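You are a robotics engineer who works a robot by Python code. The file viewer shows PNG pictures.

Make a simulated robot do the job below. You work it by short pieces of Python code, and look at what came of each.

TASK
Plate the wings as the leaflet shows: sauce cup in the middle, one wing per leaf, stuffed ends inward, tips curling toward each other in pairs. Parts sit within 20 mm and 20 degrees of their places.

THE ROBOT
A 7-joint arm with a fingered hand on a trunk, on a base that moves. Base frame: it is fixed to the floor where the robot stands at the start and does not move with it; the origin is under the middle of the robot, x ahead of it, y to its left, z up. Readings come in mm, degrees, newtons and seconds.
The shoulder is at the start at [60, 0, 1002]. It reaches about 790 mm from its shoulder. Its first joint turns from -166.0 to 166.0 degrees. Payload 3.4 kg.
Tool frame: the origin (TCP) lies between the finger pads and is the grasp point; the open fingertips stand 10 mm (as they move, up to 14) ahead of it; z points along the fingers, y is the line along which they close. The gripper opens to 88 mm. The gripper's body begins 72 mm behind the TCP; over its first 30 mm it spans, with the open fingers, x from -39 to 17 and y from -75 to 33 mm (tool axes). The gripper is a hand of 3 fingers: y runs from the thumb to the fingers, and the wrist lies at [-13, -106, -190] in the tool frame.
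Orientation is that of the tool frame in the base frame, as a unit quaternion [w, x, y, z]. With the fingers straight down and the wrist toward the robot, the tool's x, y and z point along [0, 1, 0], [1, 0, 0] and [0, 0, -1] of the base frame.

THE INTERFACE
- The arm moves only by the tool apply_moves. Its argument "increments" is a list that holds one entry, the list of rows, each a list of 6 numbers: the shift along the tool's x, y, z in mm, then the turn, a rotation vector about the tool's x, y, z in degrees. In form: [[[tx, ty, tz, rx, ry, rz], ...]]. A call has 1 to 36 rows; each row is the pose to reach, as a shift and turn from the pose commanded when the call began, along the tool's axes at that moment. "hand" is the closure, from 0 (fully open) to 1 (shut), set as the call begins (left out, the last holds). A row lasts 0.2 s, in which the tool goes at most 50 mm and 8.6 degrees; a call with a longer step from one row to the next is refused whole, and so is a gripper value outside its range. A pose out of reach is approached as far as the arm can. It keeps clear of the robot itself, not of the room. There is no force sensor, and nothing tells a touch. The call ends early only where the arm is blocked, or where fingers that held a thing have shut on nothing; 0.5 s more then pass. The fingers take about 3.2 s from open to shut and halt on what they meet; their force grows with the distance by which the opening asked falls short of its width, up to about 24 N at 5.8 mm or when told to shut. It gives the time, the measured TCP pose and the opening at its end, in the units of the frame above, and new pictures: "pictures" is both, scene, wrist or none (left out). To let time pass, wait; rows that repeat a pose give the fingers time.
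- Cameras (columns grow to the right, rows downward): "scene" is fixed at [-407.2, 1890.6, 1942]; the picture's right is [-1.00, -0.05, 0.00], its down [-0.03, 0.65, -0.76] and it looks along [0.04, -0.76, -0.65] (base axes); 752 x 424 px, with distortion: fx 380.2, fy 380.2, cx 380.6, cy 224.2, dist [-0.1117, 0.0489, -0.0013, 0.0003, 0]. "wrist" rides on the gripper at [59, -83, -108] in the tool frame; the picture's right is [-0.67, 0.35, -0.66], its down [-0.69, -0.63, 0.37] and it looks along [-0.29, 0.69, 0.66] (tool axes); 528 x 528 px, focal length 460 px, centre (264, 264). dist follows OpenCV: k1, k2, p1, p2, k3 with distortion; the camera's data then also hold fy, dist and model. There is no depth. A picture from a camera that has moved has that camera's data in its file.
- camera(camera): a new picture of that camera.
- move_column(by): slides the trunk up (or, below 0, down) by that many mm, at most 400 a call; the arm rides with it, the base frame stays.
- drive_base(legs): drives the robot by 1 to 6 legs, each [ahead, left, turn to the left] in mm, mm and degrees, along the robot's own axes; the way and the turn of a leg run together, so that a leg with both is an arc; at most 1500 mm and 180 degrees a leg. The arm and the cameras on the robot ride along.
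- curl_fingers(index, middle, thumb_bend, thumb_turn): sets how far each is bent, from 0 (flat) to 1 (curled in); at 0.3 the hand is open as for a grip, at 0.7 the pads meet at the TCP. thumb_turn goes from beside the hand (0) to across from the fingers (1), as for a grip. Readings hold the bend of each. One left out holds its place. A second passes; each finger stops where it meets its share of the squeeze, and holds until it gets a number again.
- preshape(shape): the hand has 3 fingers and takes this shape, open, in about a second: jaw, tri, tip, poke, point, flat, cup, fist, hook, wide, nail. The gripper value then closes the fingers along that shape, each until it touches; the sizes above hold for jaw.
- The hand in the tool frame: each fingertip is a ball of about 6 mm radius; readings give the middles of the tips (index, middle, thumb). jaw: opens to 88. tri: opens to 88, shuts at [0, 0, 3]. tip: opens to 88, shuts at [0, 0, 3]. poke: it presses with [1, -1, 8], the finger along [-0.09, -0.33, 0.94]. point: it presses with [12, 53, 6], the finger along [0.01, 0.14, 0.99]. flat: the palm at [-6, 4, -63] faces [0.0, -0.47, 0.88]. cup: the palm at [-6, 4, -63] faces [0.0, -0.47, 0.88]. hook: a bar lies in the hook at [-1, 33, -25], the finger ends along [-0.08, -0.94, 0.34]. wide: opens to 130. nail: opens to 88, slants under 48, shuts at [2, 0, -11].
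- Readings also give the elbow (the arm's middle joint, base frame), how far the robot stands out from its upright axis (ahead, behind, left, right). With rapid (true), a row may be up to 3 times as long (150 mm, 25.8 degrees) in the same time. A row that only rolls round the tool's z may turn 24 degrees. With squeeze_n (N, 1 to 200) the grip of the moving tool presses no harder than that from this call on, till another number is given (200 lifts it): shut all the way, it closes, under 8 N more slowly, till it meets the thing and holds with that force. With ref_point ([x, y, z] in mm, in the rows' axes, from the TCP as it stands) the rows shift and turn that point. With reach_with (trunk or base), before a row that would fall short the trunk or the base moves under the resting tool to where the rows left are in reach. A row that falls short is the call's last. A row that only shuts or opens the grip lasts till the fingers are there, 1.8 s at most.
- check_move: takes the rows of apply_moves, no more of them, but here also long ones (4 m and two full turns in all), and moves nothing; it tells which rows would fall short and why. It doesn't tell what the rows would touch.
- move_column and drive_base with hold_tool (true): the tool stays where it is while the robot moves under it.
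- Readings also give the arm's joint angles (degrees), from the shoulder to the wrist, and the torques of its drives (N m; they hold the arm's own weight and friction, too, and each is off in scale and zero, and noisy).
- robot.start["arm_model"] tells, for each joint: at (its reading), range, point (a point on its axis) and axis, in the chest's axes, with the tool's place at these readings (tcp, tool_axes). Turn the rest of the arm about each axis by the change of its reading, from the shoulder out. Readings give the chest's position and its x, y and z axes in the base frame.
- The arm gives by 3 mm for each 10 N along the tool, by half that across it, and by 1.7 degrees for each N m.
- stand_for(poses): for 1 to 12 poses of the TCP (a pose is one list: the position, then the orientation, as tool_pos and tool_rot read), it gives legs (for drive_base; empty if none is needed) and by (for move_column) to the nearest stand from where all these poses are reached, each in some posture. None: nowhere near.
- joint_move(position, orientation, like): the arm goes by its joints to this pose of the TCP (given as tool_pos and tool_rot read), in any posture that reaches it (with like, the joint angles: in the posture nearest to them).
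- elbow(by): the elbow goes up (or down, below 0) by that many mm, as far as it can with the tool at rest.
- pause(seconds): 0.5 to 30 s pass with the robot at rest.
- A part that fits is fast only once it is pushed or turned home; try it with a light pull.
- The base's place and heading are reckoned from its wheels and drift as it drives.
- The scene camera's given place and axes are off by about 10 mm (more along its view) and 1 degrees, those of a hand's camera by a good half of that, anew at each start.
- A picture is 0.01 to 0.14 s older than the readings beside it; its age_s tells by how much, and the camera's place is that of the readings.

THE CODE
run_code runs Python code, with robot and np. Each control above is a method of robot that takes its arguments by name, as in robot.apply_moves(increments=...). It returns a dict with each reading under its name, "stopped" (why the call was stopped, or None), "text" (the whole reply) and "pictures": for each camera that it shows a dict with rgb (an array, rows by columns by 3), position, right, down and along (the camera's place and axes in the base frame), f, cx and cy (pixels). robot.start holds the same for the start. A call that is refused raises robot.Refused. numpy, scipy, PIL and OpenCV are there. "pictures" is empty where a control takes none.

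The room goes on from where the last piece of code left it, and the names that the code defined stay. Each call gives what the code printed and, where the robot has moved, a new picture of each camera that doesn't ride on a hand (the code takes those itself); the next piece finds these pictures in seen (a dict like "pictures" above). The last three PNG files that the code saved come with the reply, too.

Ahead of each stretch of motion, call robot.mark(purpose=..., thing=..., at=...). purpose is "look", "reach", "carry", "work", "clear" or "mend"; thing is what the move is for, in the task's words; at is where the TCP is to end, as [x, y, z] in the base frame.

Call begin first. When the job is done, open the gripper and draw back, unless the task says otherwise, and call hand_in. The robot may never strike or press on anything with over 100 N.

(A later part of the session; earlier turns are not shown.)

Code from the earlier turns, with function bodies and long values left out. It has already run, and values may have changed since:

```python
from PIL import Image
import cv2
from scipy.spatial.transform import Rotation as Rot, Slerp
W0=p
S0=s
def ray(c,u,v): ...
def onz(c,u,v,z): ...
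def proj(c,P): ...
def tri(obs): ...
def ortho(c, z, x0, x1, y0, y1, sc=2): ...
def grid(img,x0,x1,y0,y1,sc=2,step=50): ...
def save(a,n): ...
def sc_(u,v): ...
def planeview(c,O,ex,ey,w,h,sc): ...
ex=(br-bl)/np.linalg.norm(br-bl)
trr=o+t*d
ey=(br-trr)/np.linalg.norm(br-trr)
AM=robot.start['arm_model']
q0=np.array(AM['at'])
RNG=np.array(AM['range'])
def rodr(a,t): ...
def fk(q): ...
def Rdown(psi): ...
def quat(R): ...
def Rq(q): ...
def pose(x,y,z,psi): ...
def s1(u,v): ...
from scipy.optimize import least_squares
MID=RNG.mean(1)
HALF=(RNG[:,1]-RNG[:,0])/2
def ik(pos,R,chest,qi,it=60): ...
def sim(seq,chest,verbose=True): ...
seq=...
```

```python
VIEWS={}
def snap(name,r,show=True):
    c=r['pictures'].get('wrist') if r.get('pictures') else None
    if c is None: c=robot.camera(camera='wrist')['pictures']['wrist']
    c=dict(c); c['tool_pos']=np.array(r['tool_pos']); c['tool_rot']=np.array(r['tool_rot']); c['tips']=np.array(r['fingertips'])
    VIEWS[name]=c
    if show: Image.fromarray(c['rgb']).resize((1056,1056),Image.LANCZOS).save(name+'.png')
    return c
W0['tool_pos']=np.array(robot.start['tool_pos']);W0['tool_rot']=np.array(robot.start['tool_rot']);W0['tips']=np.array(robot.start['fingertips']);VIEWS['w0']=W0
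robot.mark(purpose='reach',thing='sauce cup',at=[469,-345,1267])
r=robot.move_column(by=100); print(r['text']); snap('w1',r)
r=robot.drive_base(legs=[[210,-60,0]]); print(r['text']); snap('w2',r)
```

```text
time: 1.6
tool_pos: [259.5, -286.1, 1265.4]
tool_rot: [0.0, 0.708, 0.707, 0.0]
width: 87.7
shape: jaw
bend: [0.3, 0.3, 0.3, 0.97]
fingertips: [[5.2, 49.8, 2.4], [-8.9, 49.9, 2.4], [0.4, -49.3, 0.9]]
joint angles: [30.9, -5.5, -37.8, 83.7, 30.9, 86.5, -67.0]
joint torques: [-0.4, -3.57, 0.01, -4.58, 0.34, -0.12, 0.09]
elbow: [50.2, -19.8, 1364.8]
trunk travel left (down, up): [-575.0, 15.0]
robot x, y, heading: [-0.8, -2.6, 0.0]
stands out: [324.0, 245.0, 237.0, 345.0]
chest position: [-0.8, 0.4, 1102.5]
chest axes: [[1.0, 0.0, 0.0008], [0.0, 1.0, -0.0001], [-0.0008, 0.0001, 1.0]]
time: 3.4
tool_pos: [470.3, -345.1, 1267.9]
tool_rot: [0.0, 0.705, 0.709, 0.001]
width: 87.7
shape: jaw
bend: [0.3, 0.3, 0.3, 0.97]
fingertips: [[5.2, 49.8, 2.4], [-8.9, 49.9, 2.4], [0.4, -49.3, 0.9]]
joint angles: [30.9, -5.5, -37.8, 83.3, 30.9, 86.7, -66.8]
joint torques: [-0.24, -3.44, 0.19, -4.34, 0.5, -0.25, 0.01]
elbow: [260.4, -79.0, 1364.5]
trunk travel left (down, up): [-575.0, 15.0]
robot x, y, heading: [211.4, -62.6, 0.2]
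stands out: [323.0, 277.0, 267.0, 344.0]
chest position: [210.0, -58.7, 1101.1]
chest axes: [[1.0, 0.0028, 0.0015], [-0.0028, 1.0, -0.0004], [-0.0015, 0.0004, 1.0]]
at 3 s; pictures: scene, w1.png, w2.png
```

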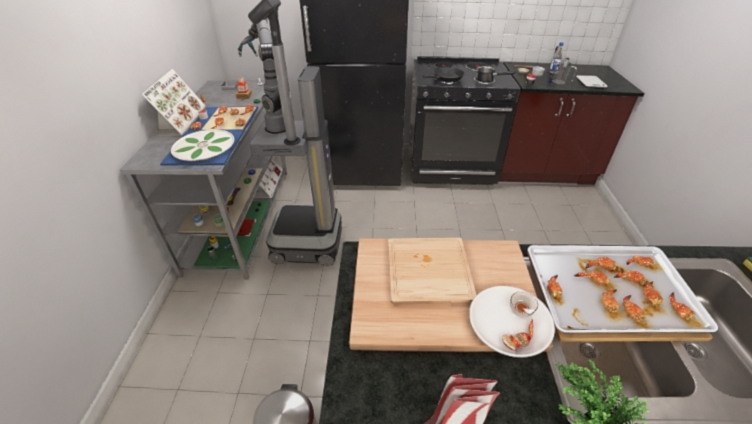

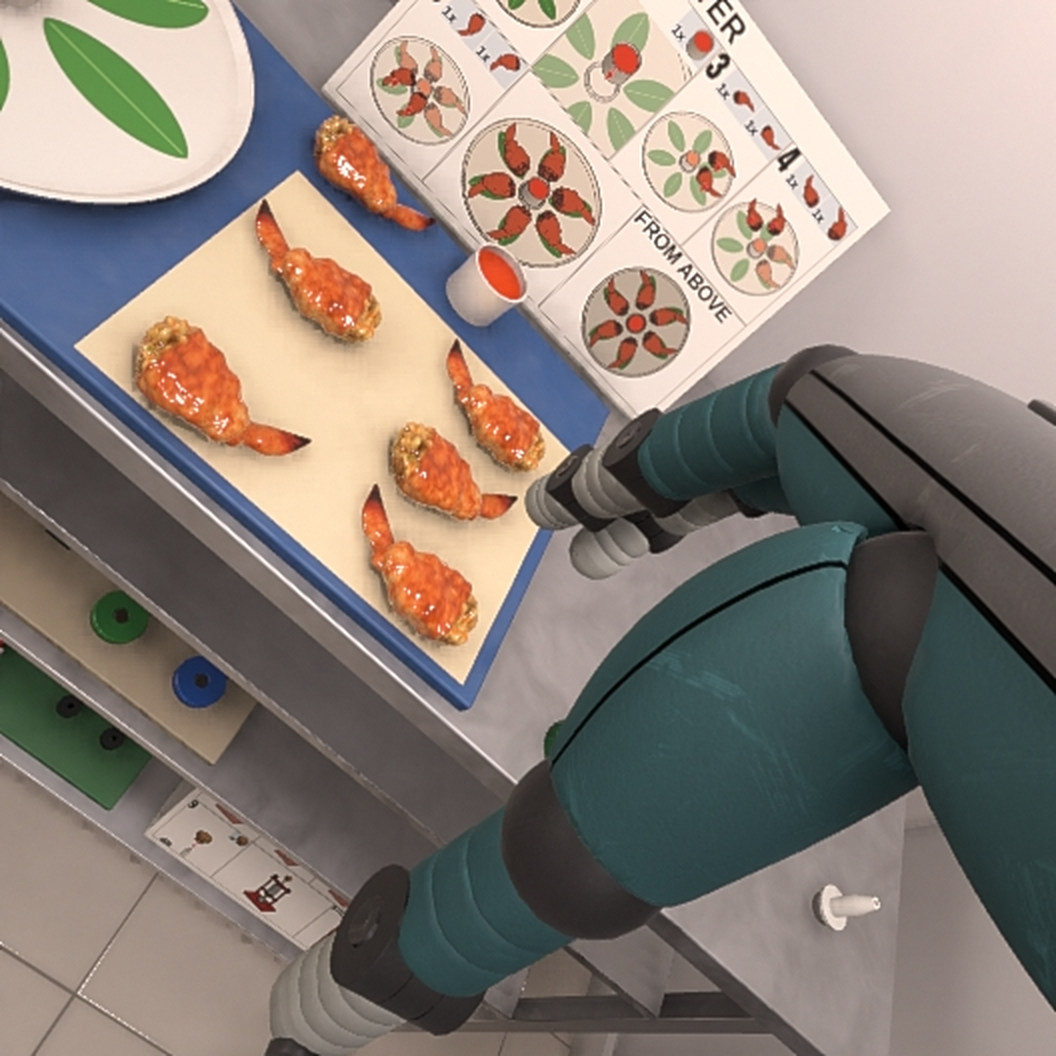

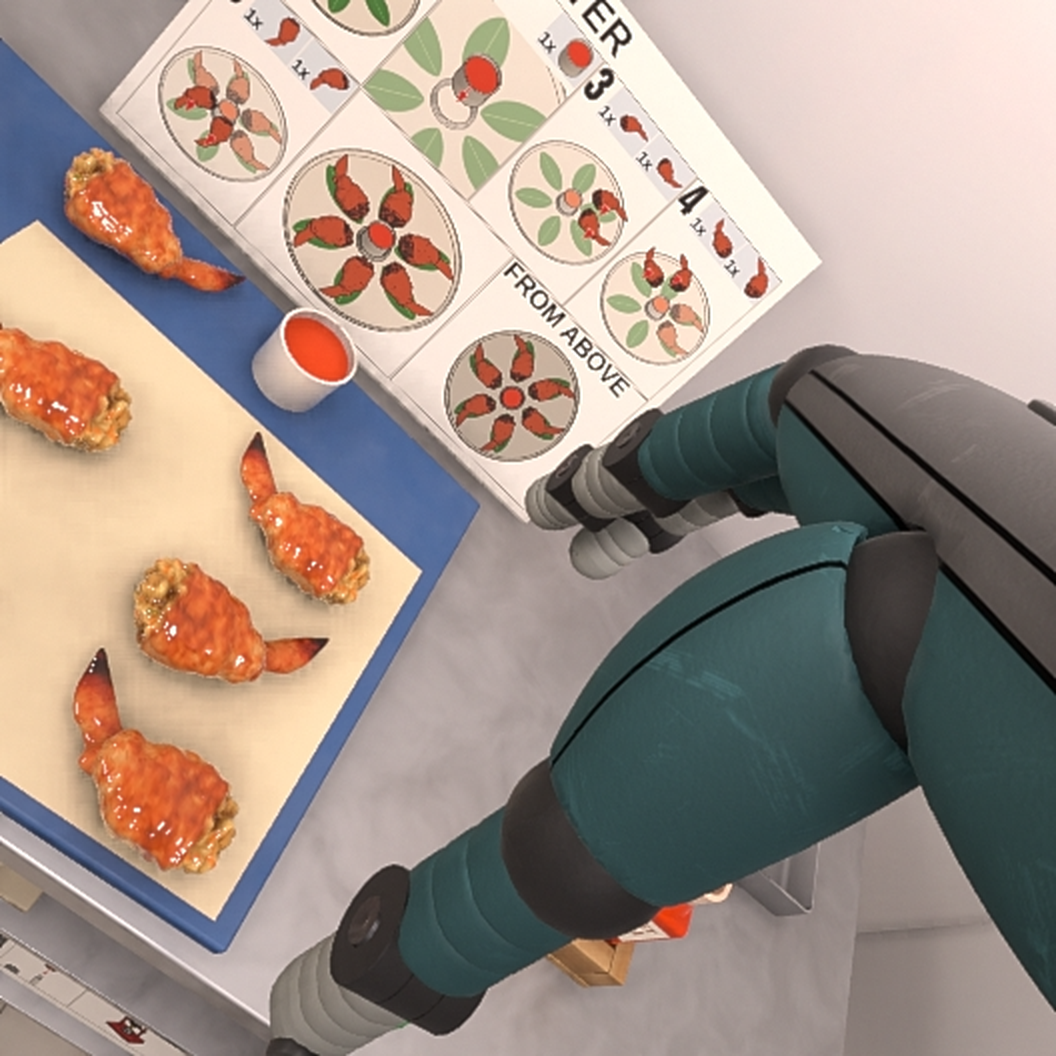

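```python
OBS={
'bNL':{'w0':(140,250),'w1':(74,346)},
'bFL':{'w0':(367,84),'w1':(298,170),'w2':(37,220)},
'bNR':{'w0':(561,645),'w1':(463,685),'w2':(216,920)},
'matFR':{'w0':(692,357),'w1':(610,411),'w2':(480,508)},
'lfTR':{'w0':(998,140),'w1':(890,211),'w2':(822,261)},
'tipA':{'w0':(396,371),'w1':(312,441)},
'tipB':{'w0':(335,108),'w1':(264,198)},
'tipC':{'w0':(511,149),'w1':(435,222),'w2':(246,279)},
'tipD':{'w0':(537,272),'w1':(456,338),'w2':(259,431)},
'tipE':{'w1':(518,496),'w2':(329,639)},
'tipF':{'w0':(464,421),'w1':(376,484),'w2':(103,647)},
'cuptop':{'w0':(585,203),'w1':(500,274),'w2':(318,347)},
'lfcup':{'w0':(719,265),'w1':(636,323),'w2':(511,397)},
}
for k,o in OBS.items():
    X,e=tri([(VIEWS[n],u/2,v/2) for n,(u,v) in o.items()]); print(k,np.round(X,1),e)
c=VIEWS['w2']; R=Rq(c['tool_rot'])
print(2*proj(c,c['tool_pos']+c['tips']@R.T))
for c in VIEWS.values():
    R=Rq(c['tool_rot']); print(np.round(R.T@(c['position']-c['tool_pos']),1),np.round(R.T@c['right'],3),np.round(R.T@c['along'],3))
B=(450,900,-480,-80)
save(grid(ortho(VIEWS['w2'],925,*B,sc=2.4),*B,sc=2.4),'o1.png')
save(planeview(VIEWS['w2'],trr-ex*440-ey*10,ex,ey,450,330,3),'leaf.png')
```

```text
bNL [ 522.1 -132.8  887.4] [0.2, 0.2]
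bFL [ 777.6 -123.4  892.7] [1.6, 1.5, 2.7]
bNR [ 532.5 -452.7  887.1] [1.4, 1.2, 2.5]
matFR [ 867.1 -449.   899. ] [0.6, 1.7, 1.1]
lfTR [1052.6 -488.8 1144. ] [0.9, 2.1, 2.8]
tipA [ 591.8 -268.5  892.5] [0.1, 0.1]
tipB [ 726.2 -127.2  893.4] [0.2, 0.2]
tipC [ 860.9 -220.7  898.6] [1.3, 1.3, 2.5]
tipD [ 774.6 -297.   897.3] [1.2, 1.1, 2.3]
tipE [ 693.2 -412.   899.7] [1.6, 1.6]
tipF [ 601.6 -318.4  895.8] [1.3, 1.3, 2.6]
cuptop [ 826.9 -285.9  935.6] [1.7, 1.3, 3.0]
lfcup [ 933.1 -410.3  940.6] [1.3, 1.8, 3.1]
[[ 582.66905677  494.4201446 ]
 [ 628.65919374  542.93595165]
 [ 369.16299821 1008.9538801 ]]
[  57.3  -84.  -108.2] [-0.669  0.348 -0.657] [-0.286  0.696  0.659]
[  57.9  -83.4 -108. ] [-0.669  0.348 -0.657] [-0.286  0.695  0.659]
[  59.9  -83.6 -107.3] [-0.67   0.346 -0.657] [-0.288  0.695  0.659]
at 3 s; pictures: o1.png, leaf.png
```

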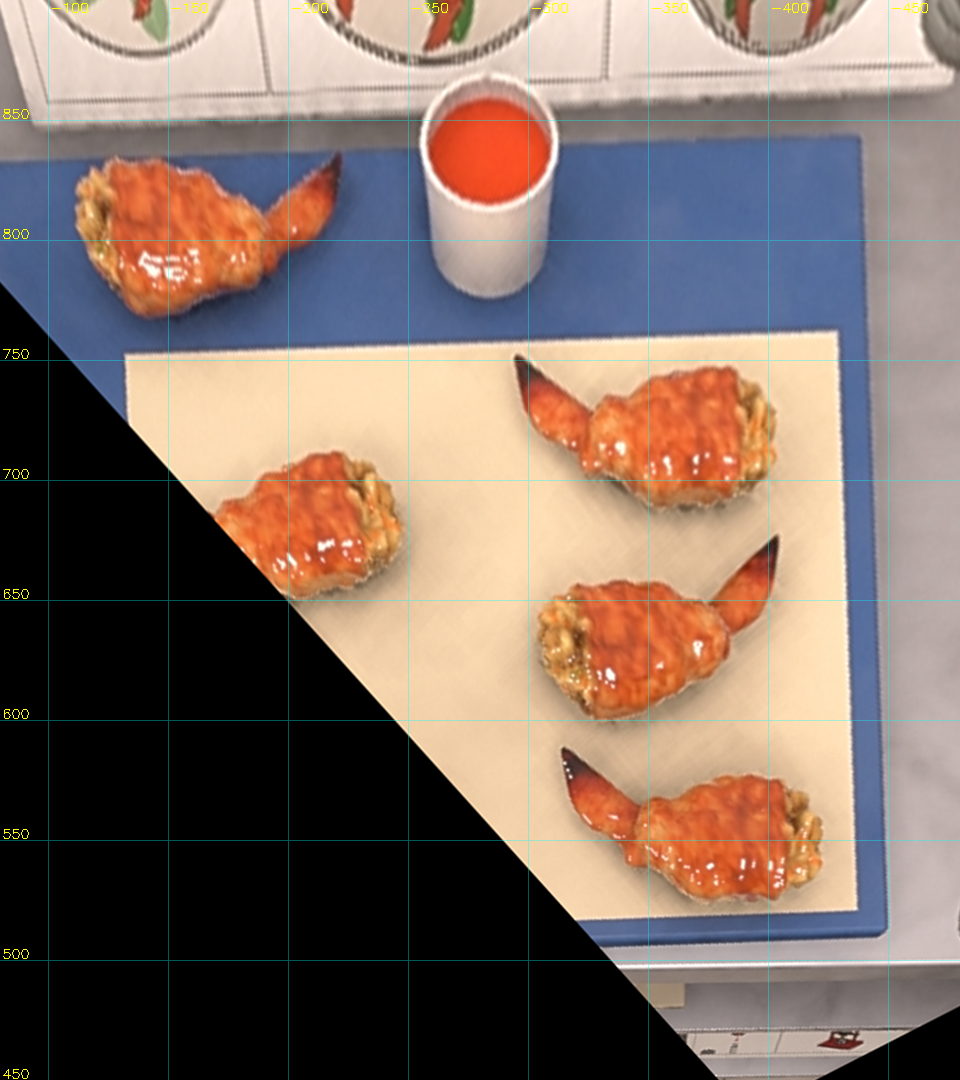

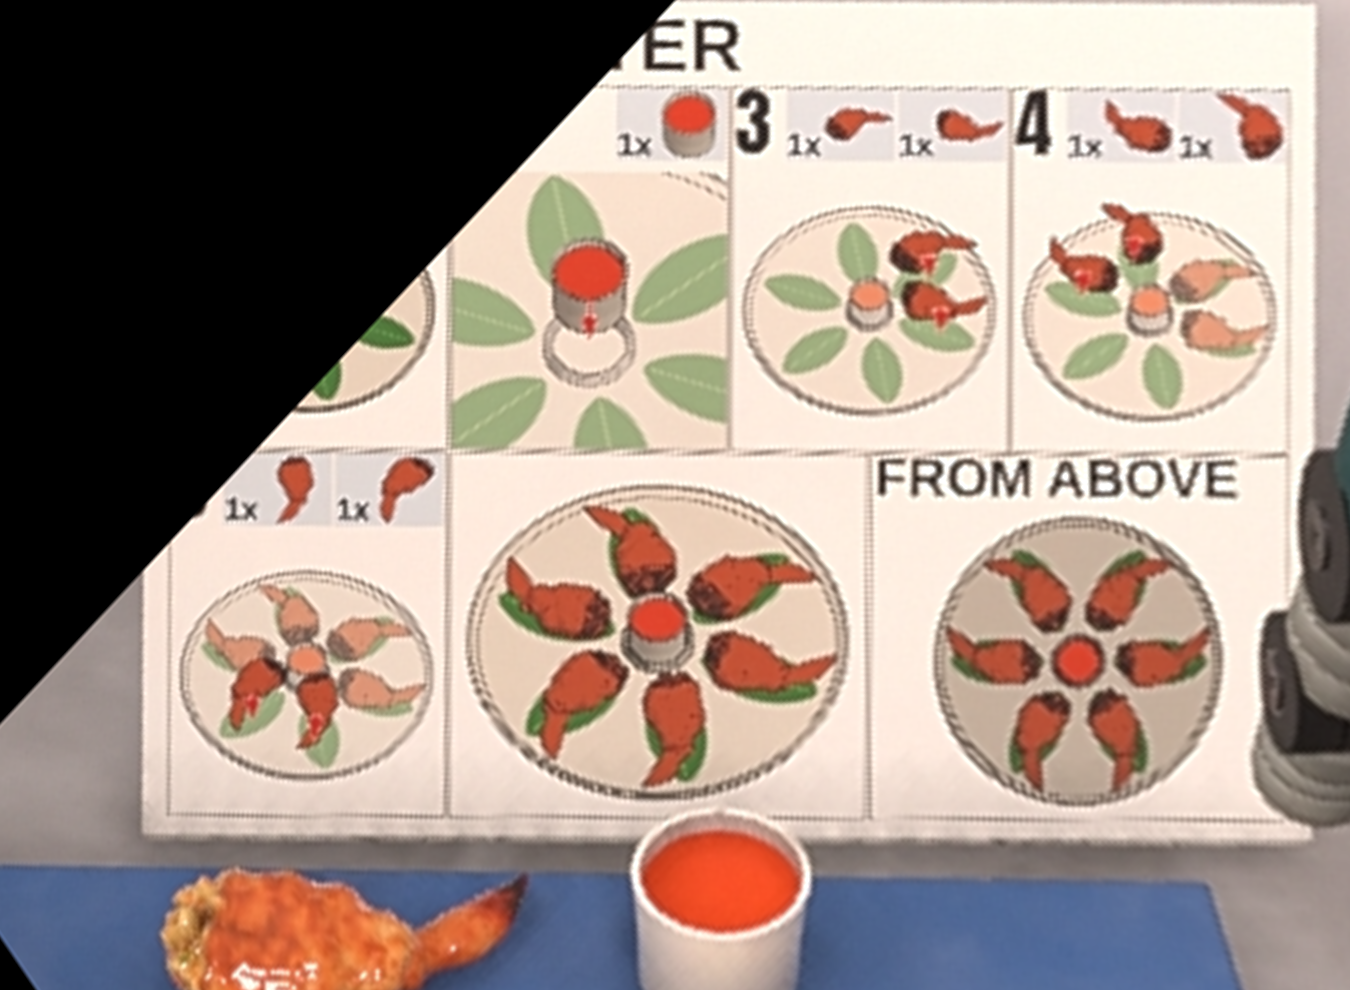

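```python
CMD={'p':np.array([470.3,-344.5,1267.2]),'R':Rdown(0.2),'psi':0.2,'tilt':0.0}
def Rpose(psi,tilt=0): return Rdown(psi)@Rot.from_rotvec([0,np.radians(tilt),0]).as_matrix()
def plan(wps,v=42,w=8.0,blend=45,acc=16,vend=None):
    P=[np.r_[CMD['p'],CMD['psi'],CMD['tilt']]]+[np.array(list(a)+[0]*(5-len(a)),float) for a in wps]
    pts=[P[0]]
    for i in range(1,len(P)-1):
        a,b,c_=P[i-1],P[i],P[i+1]
        la=np.linalg.norm((b-a)[:3]); lb=np.linalg.norm((c_-b)[:3])
        s0=b+(a-b)*min(0.5,blend/la); s1_=b+(c_-b)*min(0.5,blend/lb)
        pts+=[(1-t)**2*s0+2*t*(1-t)*b+t*t*s1_ for t in np.linspace(0,1,20)]
    pts.append(P[-1]); pts=np.array(pts)
    d=np.diff(pts,axis=0); ds=np.maximum(np.linalg.norm(d[:,:3],axis=1),np.linalg.norm(d[:,3:],axis=1)*v/w)+1e-9
    S=np.r_[0,np.cumsum(ds)]; L=S[-1]
    ss=np.linspace(0,L,2001); sm=(ss[1:]+ss[:-1])/2
    vel=np.minimum(v,np.minimum(np.sqrt(2*acc*sm),np.sqrt(2*(vend or acc)*(L-sm))))
    T=np.r_[0,np.cumsum(np.diff(ss)/vel)]; n=int(np.ceil(T[-1]))
    sk=np.interp(np.linspace(0,T[-1],n+1)[1:],T,ss)
    return np.stack([np.interp(sk,S,pts[:,j]) for j in range(5)],1)
def rows_of(tr):
    return [[float(a) for a in np.r_[CMD['R'].T@(t[:3]-CMD['p']),np.degrees(Rot.from_matrix(CMD['R'].T@Rpose(t[3],t[4])).as_rotvec())]] for t in tr]
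def brief(r):
    R=Rq(r['tool_rot']); e=np.degrees(Rot.from_matrix(R@CMD['R'].T).as_rotvec())
    print('t',r['time'],'stopped',r['stopped'],'pos',r['tool_pos'],'cmd',np.round(CMD['p'],1),'psi',round(CMD['psi'],1),'roterr',np.round(e,2),'width',r['width'],'\n  q',r['joint angles'],'tips',r['fingertips'],'chest',r['chest position'])
def go(wps,hand=None,squeeze=None,pic='wrist',**kw):
    tr=plan(wps,**kw); rows=rows_of(tr); assert len(rows)<=36,len(rows)
    a=dict(increments=[rows],pictures=pic)
    if hand is not None: a['hand']=hand
    if squeeze is not None: a['squeeze_n']=squeeze
    r=robot.apply_moves(**a)
    t=tr[-1]; CMD.update(p=t[:3].copy(),psi=t[3],tilt=t[4],R=Rpose(t[3],t[4]))
    brief(r)
    if r['stopped']: print(r['text'])
    return r
def chk(wps,**kw):
    rows=rows_of(plan(wps,**kw)); 
    while len(rows)>36: rows=rows[::-1][::2][::-1]
    print(len(rows),robot.check_move(increments=[rows])['text'])
_snap=snap
def snap(name,r,show=True):
    c=_snap(name,r,show); c['cmd_p']=CMD['p'].copy(); c['cmd_R']=CMD['R'].copy(); return c
chk([(690,-315,1080,15),(827,-290,990,15),(827,-290,915,15)])
robot.mark(purpose='reach',thing='sauce cup',at=[827,-290,915])
r=go([(700,-312,1075,15)]); c=snap('w3',r)
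```

```text
15 every row is in reach
fingertips at the last pose, as now bent (base frame): [[875.0, -274.0, 913.0], [880.0, -287.0, 912.0], [781.0, -304.0, 914.0]]
t 6.2 stopped None pos [702.6, -313.6, 1073.6] cmd [ 700. -312. 1075.] psi 15.0 roterr [ 0.    0.   -0.05] width 87.7 
  q [23.5, 25.7, -24.0, 83.7, 48.8, 60.4, -79.0] tips [[5.2, 49.8, 2.4], [-8.9, 49.9, 2.4], [0.4, -49.3, 0.9]] chest [211.7, -60.5, 1102.4]
at 6 s; pictures: scene, w3.png
```

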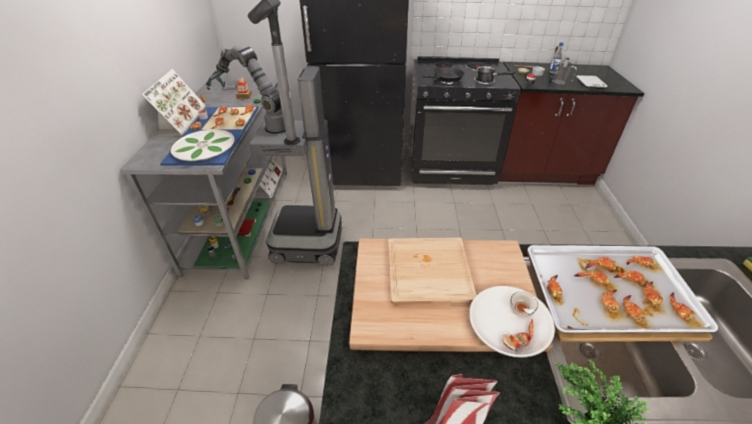

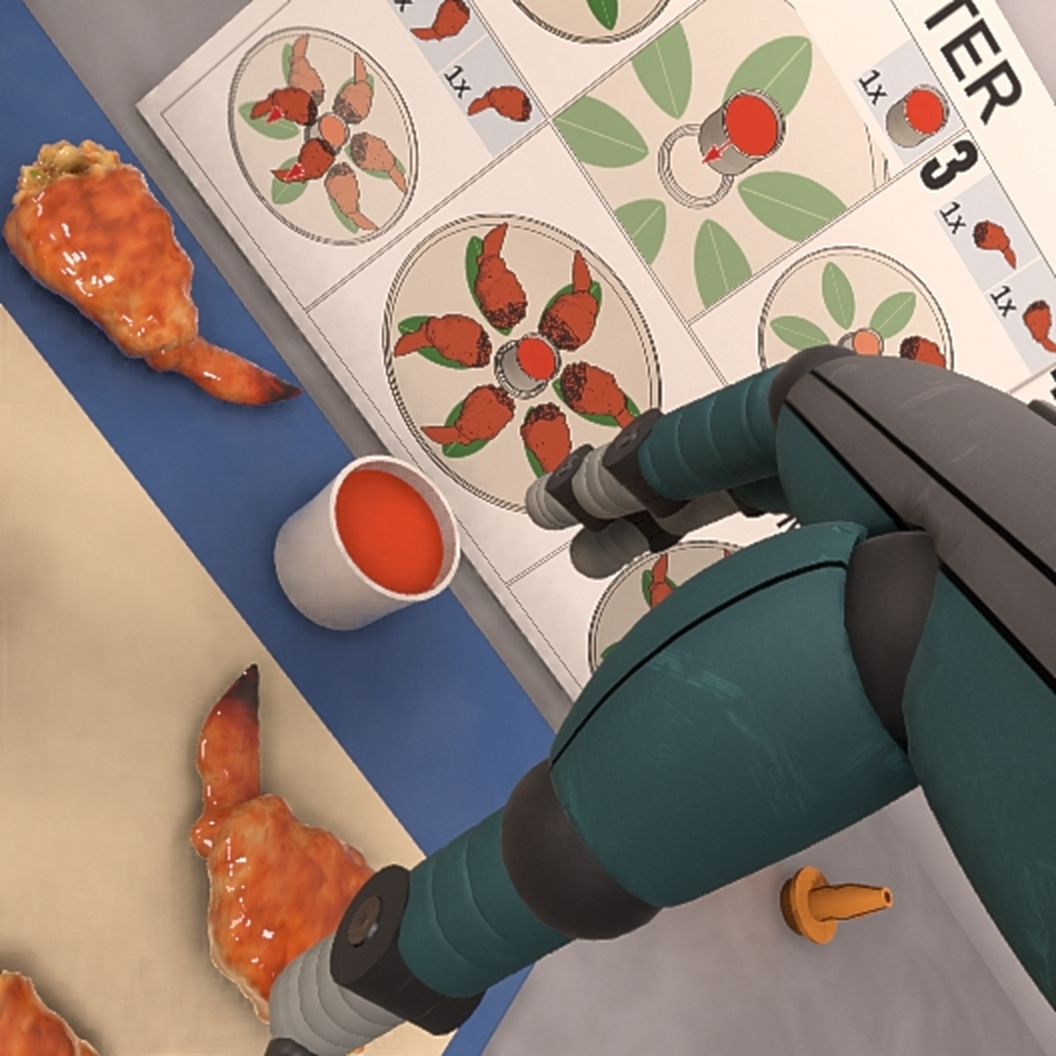

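```python
def crop(n,box,k=4,name='c.png'):
    # box in 2x coords
    a=Image.fromarray(VIEWS[n]['rgb']).resize((528*2*k,528*2*k),Image.BICUBIC).crop([b*k for b in box]); a=np.array(a); o=a.copy()
    for x in range((box[0]+19)//20*20,box[2],20):
        cv2.line(o,((x-box[0])*k,0),((x-box[0])*k,a.shape[0]),(0,255,255),1)
    for y in range((box[1]+19)//20*20,box[3],20):
        cv2.line(o,(0,(y-box[1])*k),(a.shape[1],(y-box[1])*k),(0,255,255),1)
    o=cv2.addWeighted(o,0.3,a,0.7,0)
    for x in range((box[0]+19)//20*20,box[2],20): cv2.putText(o,str(x),((x-box[0])*k+1,10),0,0.35,(255,255,0),1)
    for y in range((box[1]+19)//20*20,box[3],20): cv2.putText(o,str(y),(1,(y-box[1])*k-1),0,0.35,(255,255,0),1)
    save(o,name)
OBS['tipC']['w3']=(303,392); OBS['tipD']['w3']=(254,663); OBS['cuptop']['w3']=(394,528)
OBS['lfBL']={'w1':(321,91),'w2':(99,109),'w3':(135,102)}
OBS['lfT1']={'w0':(495,105),'w1':(423,178),'w2':(235,226),'w3':(306,310)}
OBS['lfT2']={'w0':(615,247),'w1':(539,309),'w2':(393,379),'w3':(507,585)}
del OBS['cuptop']
# automatic tie points on the leaflet
O_=np.array([1052.6,-488.8,1144.]); 
Xbl,_=tri([(VIEWS[n],u/2,v/2) for n,(u,v) in OBS['lfBL'].items()]); print(Xbl,_)
ey2=(Xbl-O_)-((Xbl-O_)@ex)*ex; print(np.linalg.norm(ey2),(Xbl-O_)@ex); ey2/=np.linalg.norm(ey2)
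LO=O_-ex*420
pv={n:planeview(VIEWS[n],LO,ex,ey2,420,300,2) for n in ['w0','w1','w2','w3']}
gv={n:cv2.GaussianBlur(cv2.cvtColor(a,cv2.COLOR_RGB2GRAY),(0,0),1.5) for n,a in pv.items()}
feat=cv2.goodFeaturesToTrack(gv['w2'],60,0.03,40)[:,0].astype(int)
k=0
for x,y in feat:
    if not(45<x<795 and 45<y<555): continue
    T=gv['w2'][y-20:y+21,x-20:x+21]
    if T.min()<3: continue
    if y>500 and 380<x<560: continue
    o={}
    for n in gv:
        m=cv2.matchTemplate(gv[n][y-45:y+46,x-45:x+46],T,cv2.TM_CCOEFF_NORMED); j,i=np.unravel_index(m.argmax(),m.shape)
        if m.max()<0.93 or not(0<i<50 and 0<j<50): continue
        dx=0.5*(m[j,i-1]-m[j,i+1])/(m[j,i-1]-2*m[j,i]+m[j,i+1]); dy=0.5*(m[j-1,i]-m[j+1,i])/(m[j-1,i]-2*m[j,i]+m[j+1,i])
        o[n]=tuple(2*proj(VIEWS[n],LO+ex*(x+i-25+dx)/2+ey2*(y+j-25+dy)/2)[0])
    if len(o)>=3 and 'w3' in o or (len(o)>=3 and k%3==0): OBS['auto%d'%k]=o
    k+=1
print(len(OBS))
crop('w3',(500,420,700,600),5,'c.png'); crop('w2',(240,900,440,1056),5,'c2.png')
```

```text
[881.66693894 -80.61281703 888.95980597] [3.9, 3.5, 0.8]
295.8131680633793 -416.38318635086046
43
at 6 s; pictures: c.png, c2.png
```

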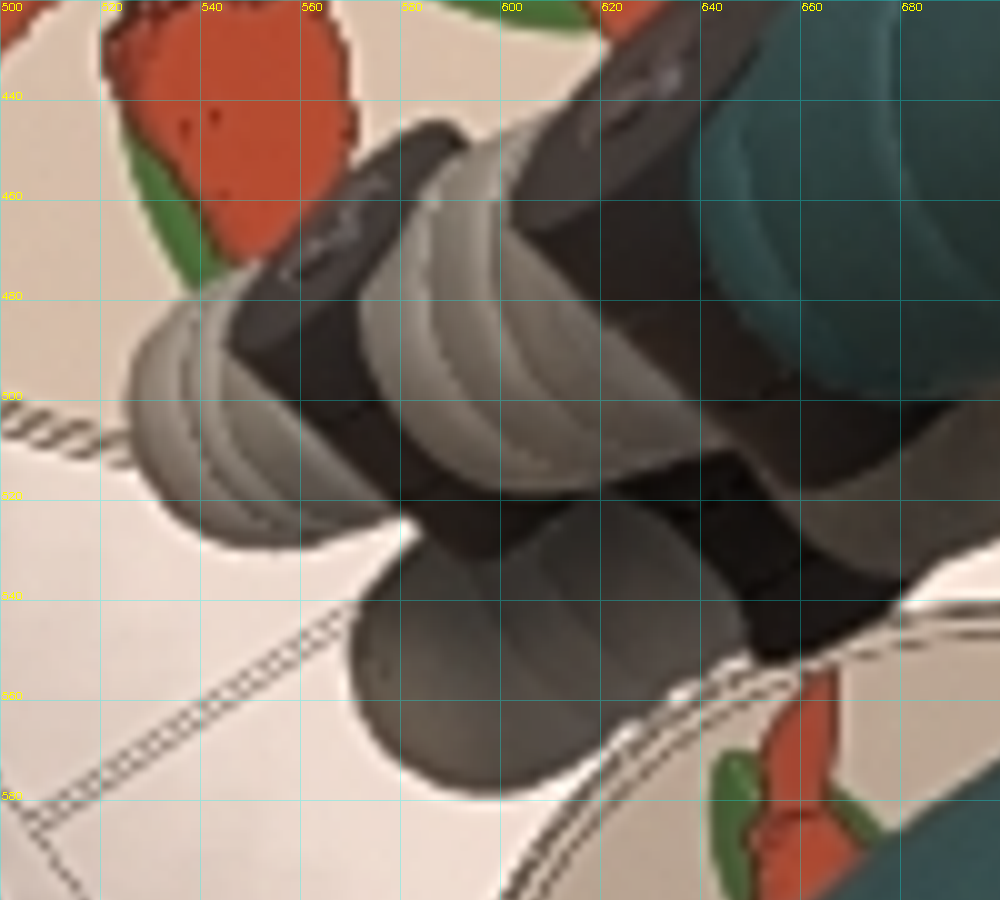

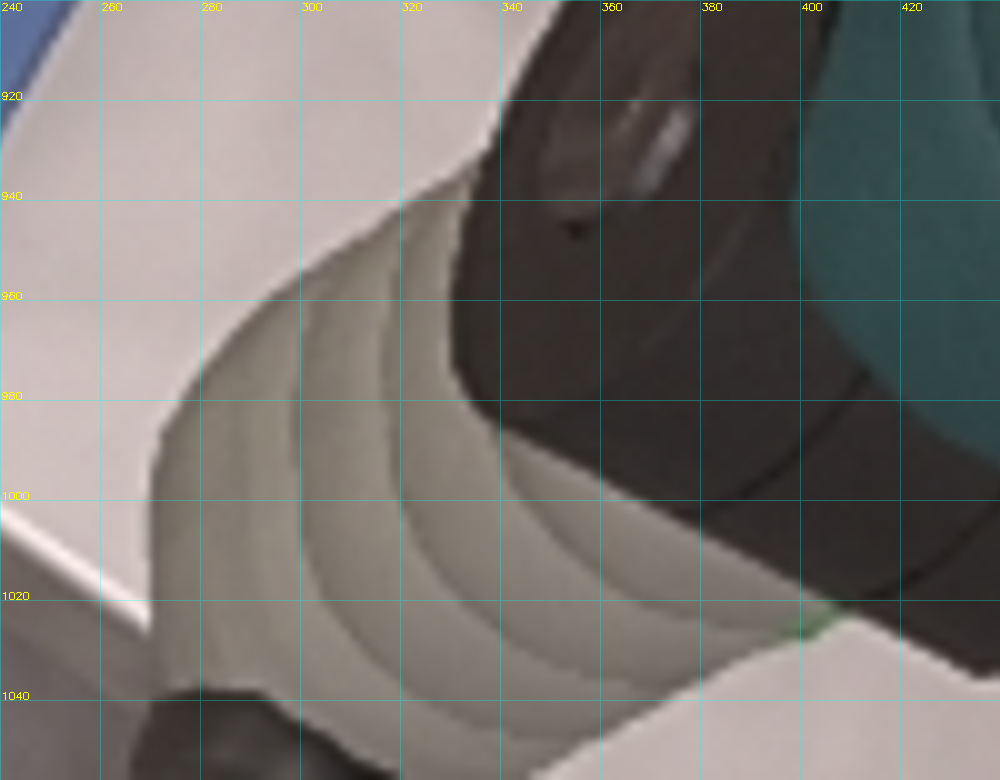

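```python
from scipy.sparse import lil_matrix
C0=np.array([58.7,-83.4,-108.0])
def camR(c):
    M=np.array([c['right'],c['down'],c['along']]).T; U,_,Vt=np.linalg.svd(M); return U@Vt
RC0=Rot.from_matrix([Rq(c['tool_rot']).T@camR(c) for c in VIEWS.values()]).mean().as_matrix()
def toolpose(c):
    R=Rot.from_matrix([Rq(c['tool_rot']),camR(c)@RC0.T]).mean().as_matrix()
    ps=[c['tool_pos'],c['position']-R@C0]
    if 'cmd_p' in c: ps.append(c['cmd_p']+CMDOFF())
    return np.mean(ps,0),R
def CMDOFF():
    d=[(c['tool_pos']+c['position']-Rq(c['tool_rot'])@C0)/2-c['cmd_p'] for c in VIEWS.values() if 'cmd_p' in c]
    return np.sum(d,0)/(len(d)+1)
TIPOBS=[((5.2,49.8,2.4),(554,501),3),((-8.9,49.9,2.4),(598,550),3),((0.4,-49.3,0.9),(322,1005),7)]
PLANE=['bNL','bFL','bNR','bFR']
OBS['bFR']={'w2':(421,572)}
CAL={}
def mkcam(p_,R,he,rgb=None):
    Rc=R@RC0@Rot.from_rotvec(np.radians(he[3:6])).as_matrix()
    return dict(position=p_+R@(C0+he[:3]),right=Rc[:,0],down=Rc[:,1],along=Rc[:,2],f=460.5,cx=264.,cy=264.,rgb=rgb,p=p_,R=R)
def bundle(verbose=True):
    names=[n for n in VIEWS if any(n in o for o in OBS.values())]; keys=list(OBS)
    TP={n:toolpose(VIEWS[n]) for n in names}
    X0=[tri([(VIEWS[n],u/2,v/2) for n,(u,v) in OBS[k].items()])[0] if len(OBS[k])>1 else [onz(VIEWS[n],u/2,v/2,890) for n,(u,v) in OBS[k].items()][0] for k in keys]
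    idx={n:[i for i,k in enumerate(keys) if n in OBS[k]] for n in names}
    uv={n:np.array([OBS[keys[i]][n] for i in idx[n]]) for n in names}
    nv=len(names)
    def cams(x):
        out={}
        for i,n in enumerate(names):
            p_,R=TP[n]; d=x[10+6*i:16+6*i]; p_=p_+d[:3]; R=Rot.from_rotvec(np.radians(d[3:])).as_matrix()@R
            if n in('w0','w1'):
                Z=rodr([0,0,1],np.radians(x[8])); p_=Z@p_+[x[6],x[7],0]; R=Z@R
            out[n]=mkcam(p_,R,x[:6],VIEWS[n]['rgb'])
        return out
    def res(x):
        cs=cams(x); X=x[10+6*nv:].reshape(-1,3); e=[]
        for n in names: e.append(((2*proj(cs[n],X[idx[n]])-uv[n])/1.2).ravel())
        ct=mkcam(np.zeros(3),np.eye(3),x[:6])
        for P_,u,sg in TIPOBS: e.append((2*proj(ct,np.array(P_))[0]-u)/sg)
        e+=[x[:3]/6,x[3:6]/0.6,x[6:8]/5,x[8:9]/0.4,(x[10:10+6*nv].reshape(-1,6)/[.8,.8,.8,.08,.08,.08]).ravel()]
        e.append(np.array([(X[keys.index(k)][2]-x[9])/0.3 for k in PLANE]))
        for grp in PLANES2:
            zz=np.array([X[keys.index(k)][2] for k in grp]); e.append((zz-zz.mean())/0.3)
        return np.concatenate(e)
    x0=np.r_[np.zeros(9),890,np.zeros(6*nv),np.ravel(X0)]
    s_=least_squares(res,x0,loss='soft_l1',f_scale=2,x_scale='jac'); x=s_.x
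    sd=np.sqrt(np.diag(np.linalg.pinv(s_.jac.T@s_.jac)))
    CAL.update(he=x[:6],cams=cams(x),X=dict(zip(keys,x[10+6*nv:].reshape(-1,3))),zb=x[9])
    print('he',np.round(x[:6],2),'sd',np.round(sd[:6],2),'odo',np.round(x[6:9],2),'zb',round(x[9],1),round(sd[9],1),'rms',np.sqrt(np.mean(s_.fun**2)))
    if verbose:
        print(np.round(x[10:10+6*nv].reshape(-1,6),2))
        for k in keys:
            if not k.startswith('auto'): print(k,np.round(CAL['X'][k],1),[round(float(np.linalg.norm(2*proj(CAL['cams'][n],CAL['X'][k])[0]-u)),1) for n,u in OBS[k].items()])
PLANES2=[]
def cam(n):
    if n in CAL['cams']: return CAL['cams'][n]
    return mkcam(*toolpose(VIEWS[n]),CAL['he'],VIEWS[n]['rgb'])
bundle()
crop('w3',(260,440,480,640),5,'c.png'); crop('w2',(240,290,380,420),6,'c2.png'); crop('w0',(500,150,640,280),6,'c3.png')
```

```text
he [-1.22  0.93 -5.82 -0.15 -0.11 -0.45] sd [0.99 1.07 1.32 0.22 0.21 0.36] odo [-1.08  0.65  0.13] zb 891.3 3.0 rms 0.4277722766434344
[[-0.   -0.15  0.03 -0.01  0.01 -0.01]
 [-0.03  0.16  0.23  0.03 -0.03  0.02]
 [-0.11  0.05 -0.44  0.    0.03  0.  ]
 [ 0.14 -0.07  0.17 -0.02 -0.01 -0.  ]]
bNL [ 519.3 -132.5  891.3] [0.1, 0.2]
bFL [ 779.  -121.6  891.3] [1.0, 1.1, 0.7]
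bNR [ 532.5 -453.9  891.3] [0.3, 0.3, 0.0]
matFR [ 869.3 -448.9  900.3] [2.5, 0.5, 1.9]
lfTR [1057.8 -486.5 1145.5] [0.7, 1.0, 0.3]
tipA [ 590.  -267.6  896.6] [0.1, 0.1]
tipB [ 725.3 -125.2  894.6] [0.1, 0.2]
tipC [ 864.5 -219.2  896.9] [0.7, 0.9, 0.3, 0.4]
tipD [ 774.9 -296.7  898.8] [0.4, 0.6, 0.5, 0.4]
tipE [ 693.7 -413.1  902.3] [0.6, 0.4]
tipF [ 601.7 -319.   898.2] [0.1, 0.2, 0.2]
lfcup [ 936.2 -409.3  941.2] [0.2, 0.6, 0.5]
lfBL [889.1 -76.2 884.2] [5.1, 0.7, 1.3]
lfT1 [ 895.7 -186.5  893.9] [0.3, 2.3, 0.6, 0.9]
lfT2 [ 909.2 -338.1  888.7] [0.9, 1.6, 1.6, 1.2]
bFR [ 791.4 -442.2  891.3] [0.0]
at 6 s; pictures: c.png, c2.png, c3.png
```

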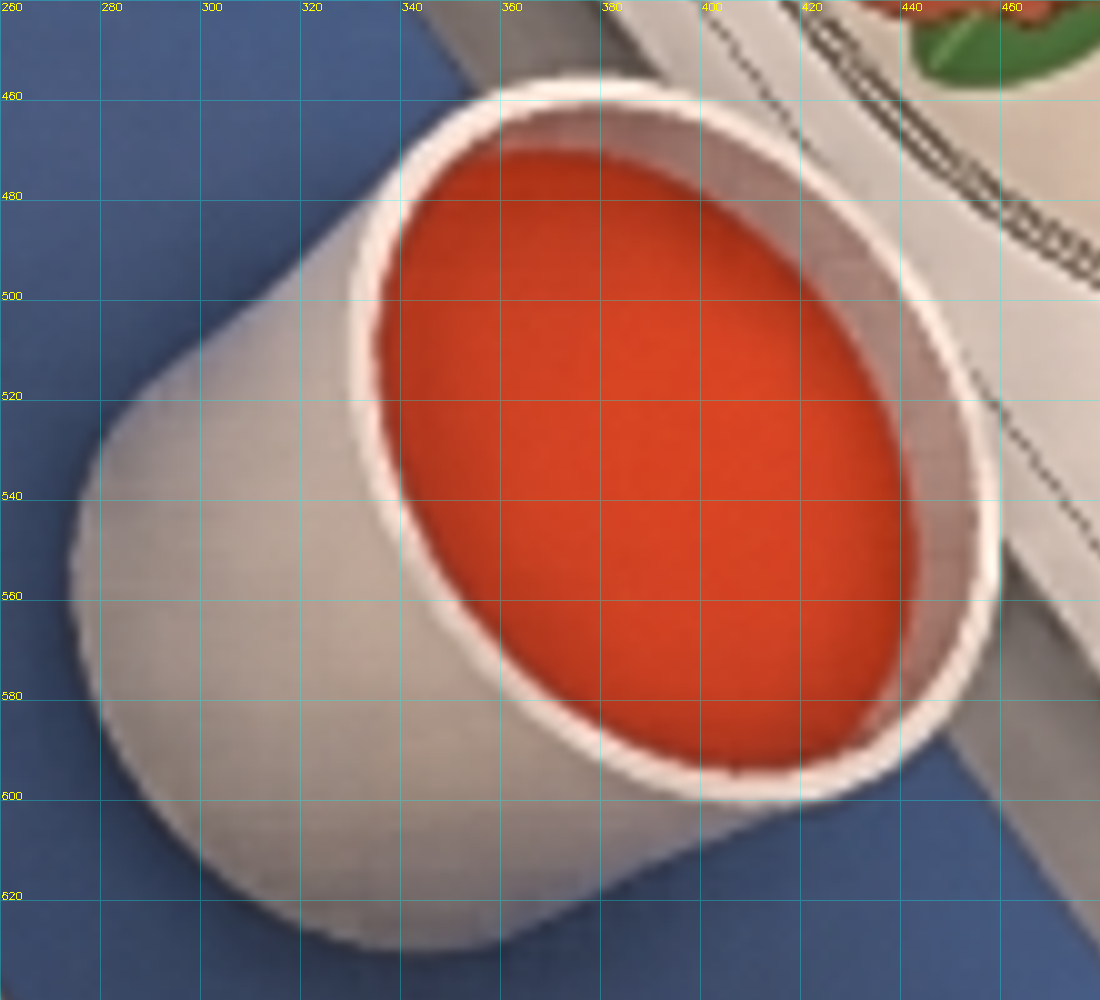

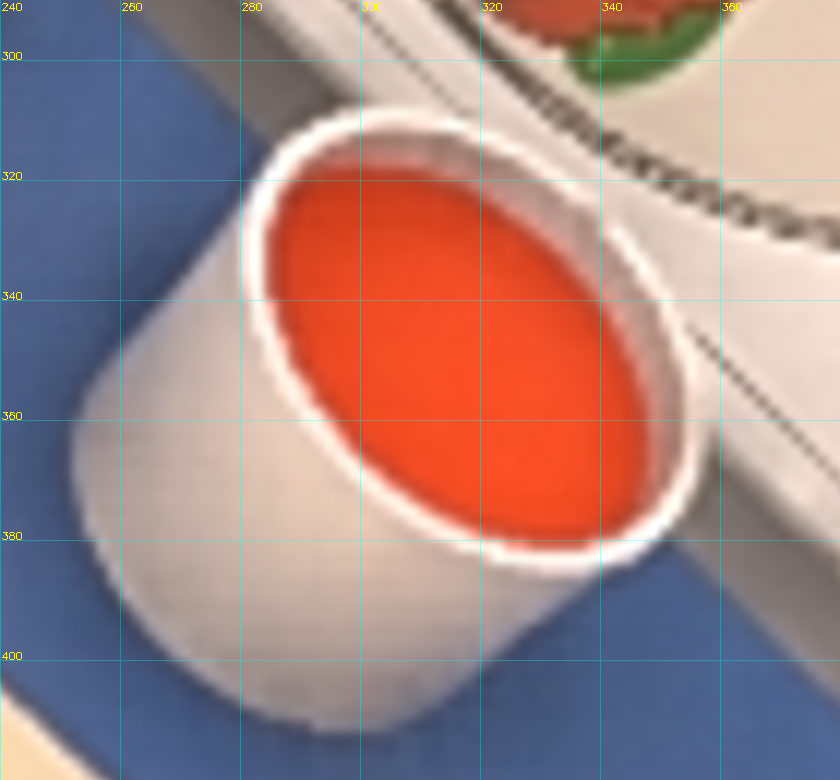

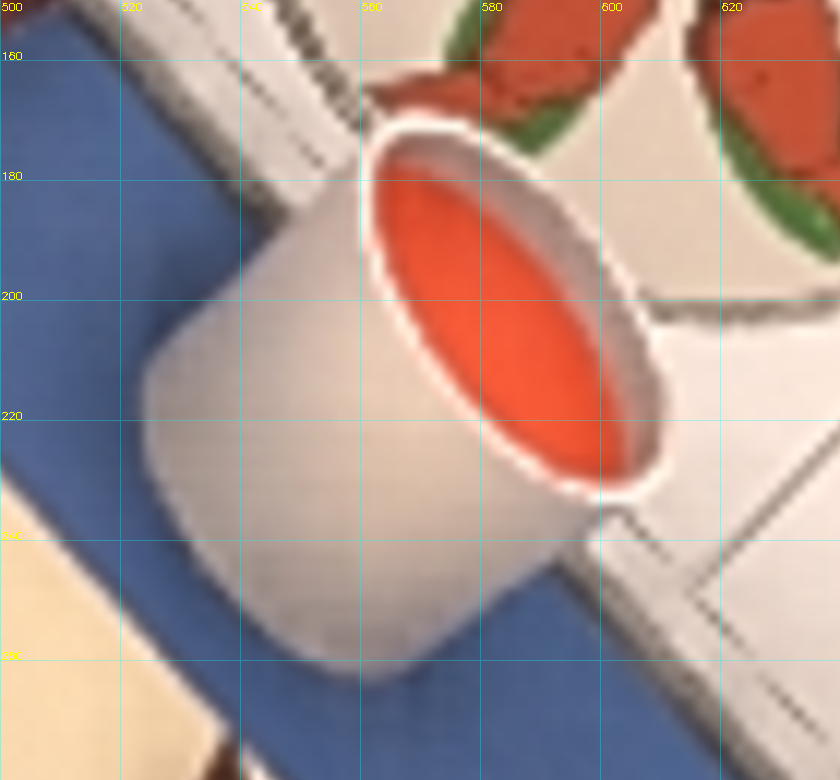

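```python
def cv(pts,o,k): return [(o[0]+a/k,o[1]+b/k) for a,b in pts]
RIM={'w3':cv([(590,88),(362,340),(750,788),(990,540),(425,165),(490,655),(830,200),(930,715)],(260,440),5),
     'w2':cv([(395,118),(252,250),(560,561),(693,425),(340,445),(615,237)],(240,290),6),
     'w0':cv([(420,119),(366,200),(610,493),(675,410),(460,388),(592,228)],(500,150),6)}
FOOT={'w3':cv([(70,565),(100,710),(200,862),(320,935),(420,952)],(260,440),5),'w2':cv([(72,460),(120,600),(230,700),(350,733)],(240,290),6),'w0':cv([(143,420),(200,555),(280,640),(360,680)],(500,150),6)}
def fitc(D,x0):
    f=lambda x:[np.linalg.norm(onz(cam(n),u/2,v/2,x[2])[:2]-x[:2])-x[3] for n in D for u,v in D[n]]
    s_=least_squares(f,x0); return np.round(s_.x,1),np.round(np.std(s_.fun),2)
rim,e=fitc(RIM,[827,-288,935,27]); print(rim,e)
s_=least_squares(lambda x:[np.linalg.norm(onz(cam(n),u/2,v/2,x[0])[:2]-rim[:2])-x[1] for n in FOOT for u,v in FOOT[n]],[890,26]); print(s_.x,np.std(s_.fun)); print(CMDOFF())
```

```text
[ 828.4 -285.3  939.1   26.7] 0.37
[895.0673435   25.49138648] 0.3400788477282223
[ 1.03061457 -0.82294359 -0.75      ]
at 6 s; pictures: none, as the robot has not moved
```

```python
robot.mark(purpose='reach',thing='sauce cup',at=[828,-284,919])
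r=go([(826,-284,972,15)]); c=snap('w4',r,False)
def overlay(n,curves,name='ov.png'):
    a=np.array(Image.fromarray(VIEWS[n]['rgb']).resize((1056,1056),Image.LANCZOS))
    for P_ in curves:
        for u,v in 2*proj(cam(n),P_):
            if abs(u)<5000 and abs(v)<5000: cv2.circle(a,(int(u),int(v)),1,(0,255,255),-1)
    save(a,name)
def circ(x,y,z,r_,n=48):
    t=np.linspace(0,2*np.pi,n,endpoint=False); return np.stack([x+r_*np.cos(t),y+r_*np.sin(t),np.full(n,z)],1)
overlay('w4',[circ(*rim),circ(rim[0],rim[1],895,25.5),CAL['X']['tipC'],CAL['X']['lfT1'],CAL['X']['lfT2']])
```

```text
t 8.1 stopped None pos [827.8, -284.9, 971.3] cmd [ 826. -284.  972.] psi 15.0 roterr [0.   0.   0.11] width 87.7 
  q [20.7, 53.1, -18.2, 58.1, 52.2, 52.3, -70.3] tips [[5.2, 49.8, 2.4], [-8.9, 49.9, 2.4], [0.4, -49.3, 0.9]] chest [212.0, -60.5, 1102.4]
at 8 s; pictures: scene, ov.png
```

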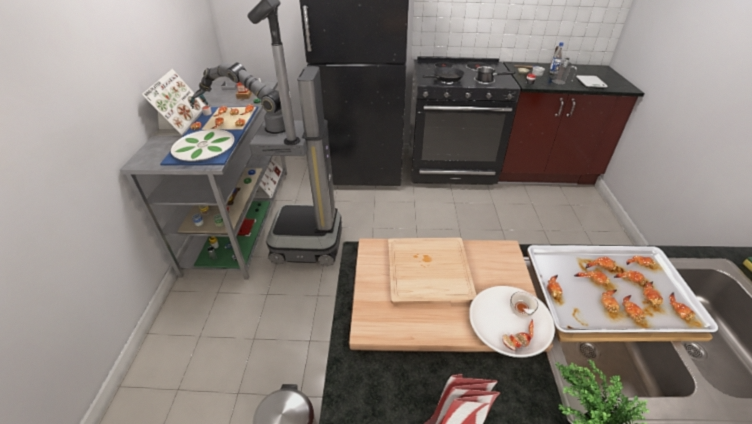

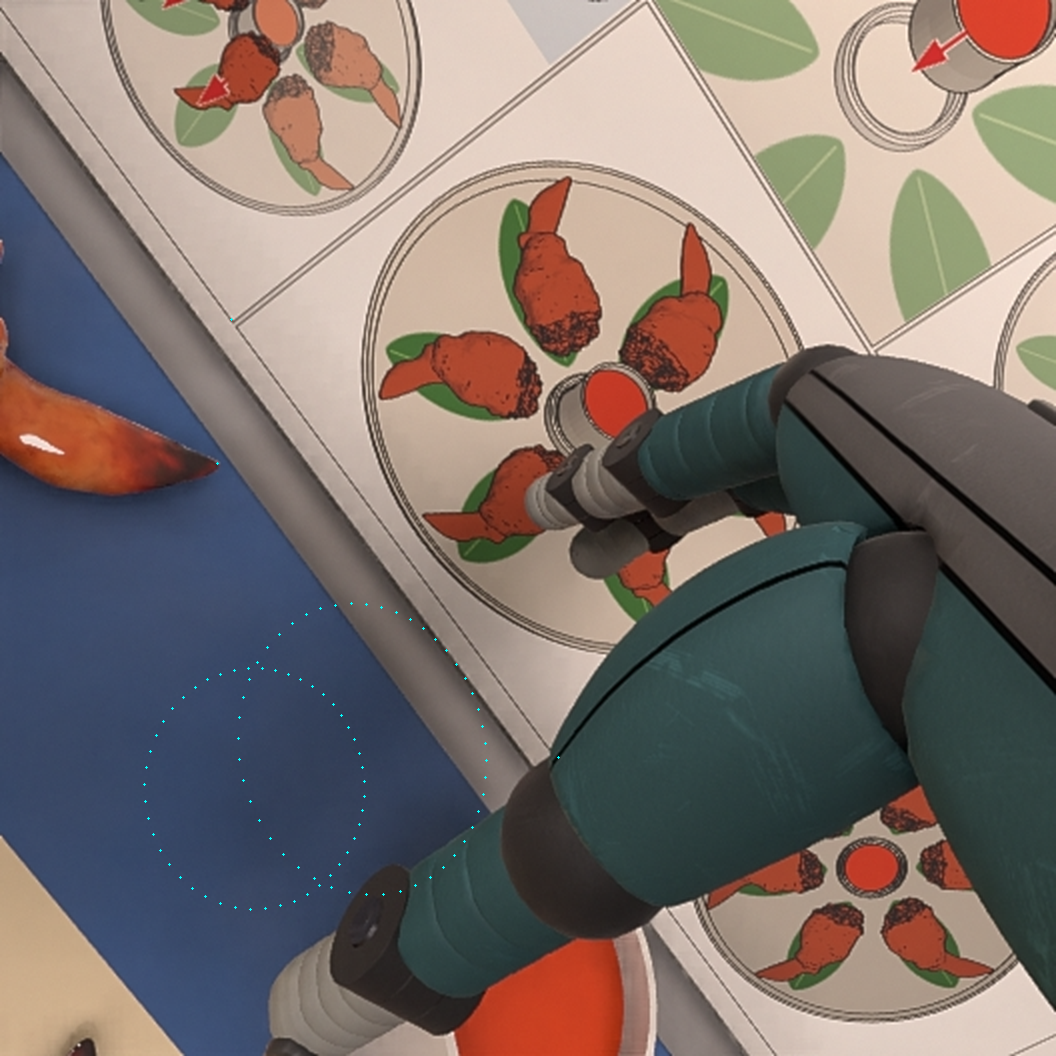

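```python
a=Image.fromarray(seen['scene']['rgb']).crop((150,60,290,180)).resize((1120,960),Image.LANCZOS); a.save('s0.png')
p2=robot.camera(camera='wrist')['pictures']['wrist']
print(np.abs(cv2.GaussianBlur(p2['rgb'],(0,0),2).astype(int)-cv2.GaussianBlur(VIEWS['w4']['rgb'],(0,0),2)).max())
crop('w4',(340,880,700,1056),4,'c.png')
B=(740,920,-460,-160)
save(grid(ortho(cam('w4'),939,*B,sc=4),*B,sc=4,step=20),'o1.png')
print(2*proj(cam('w4'),CAL['X']['tipD']))
```

```text
5
[[  86.24703236 1027.7337921 ]]
at 8 s; pictures: s0.png, c.png, o1.png
```

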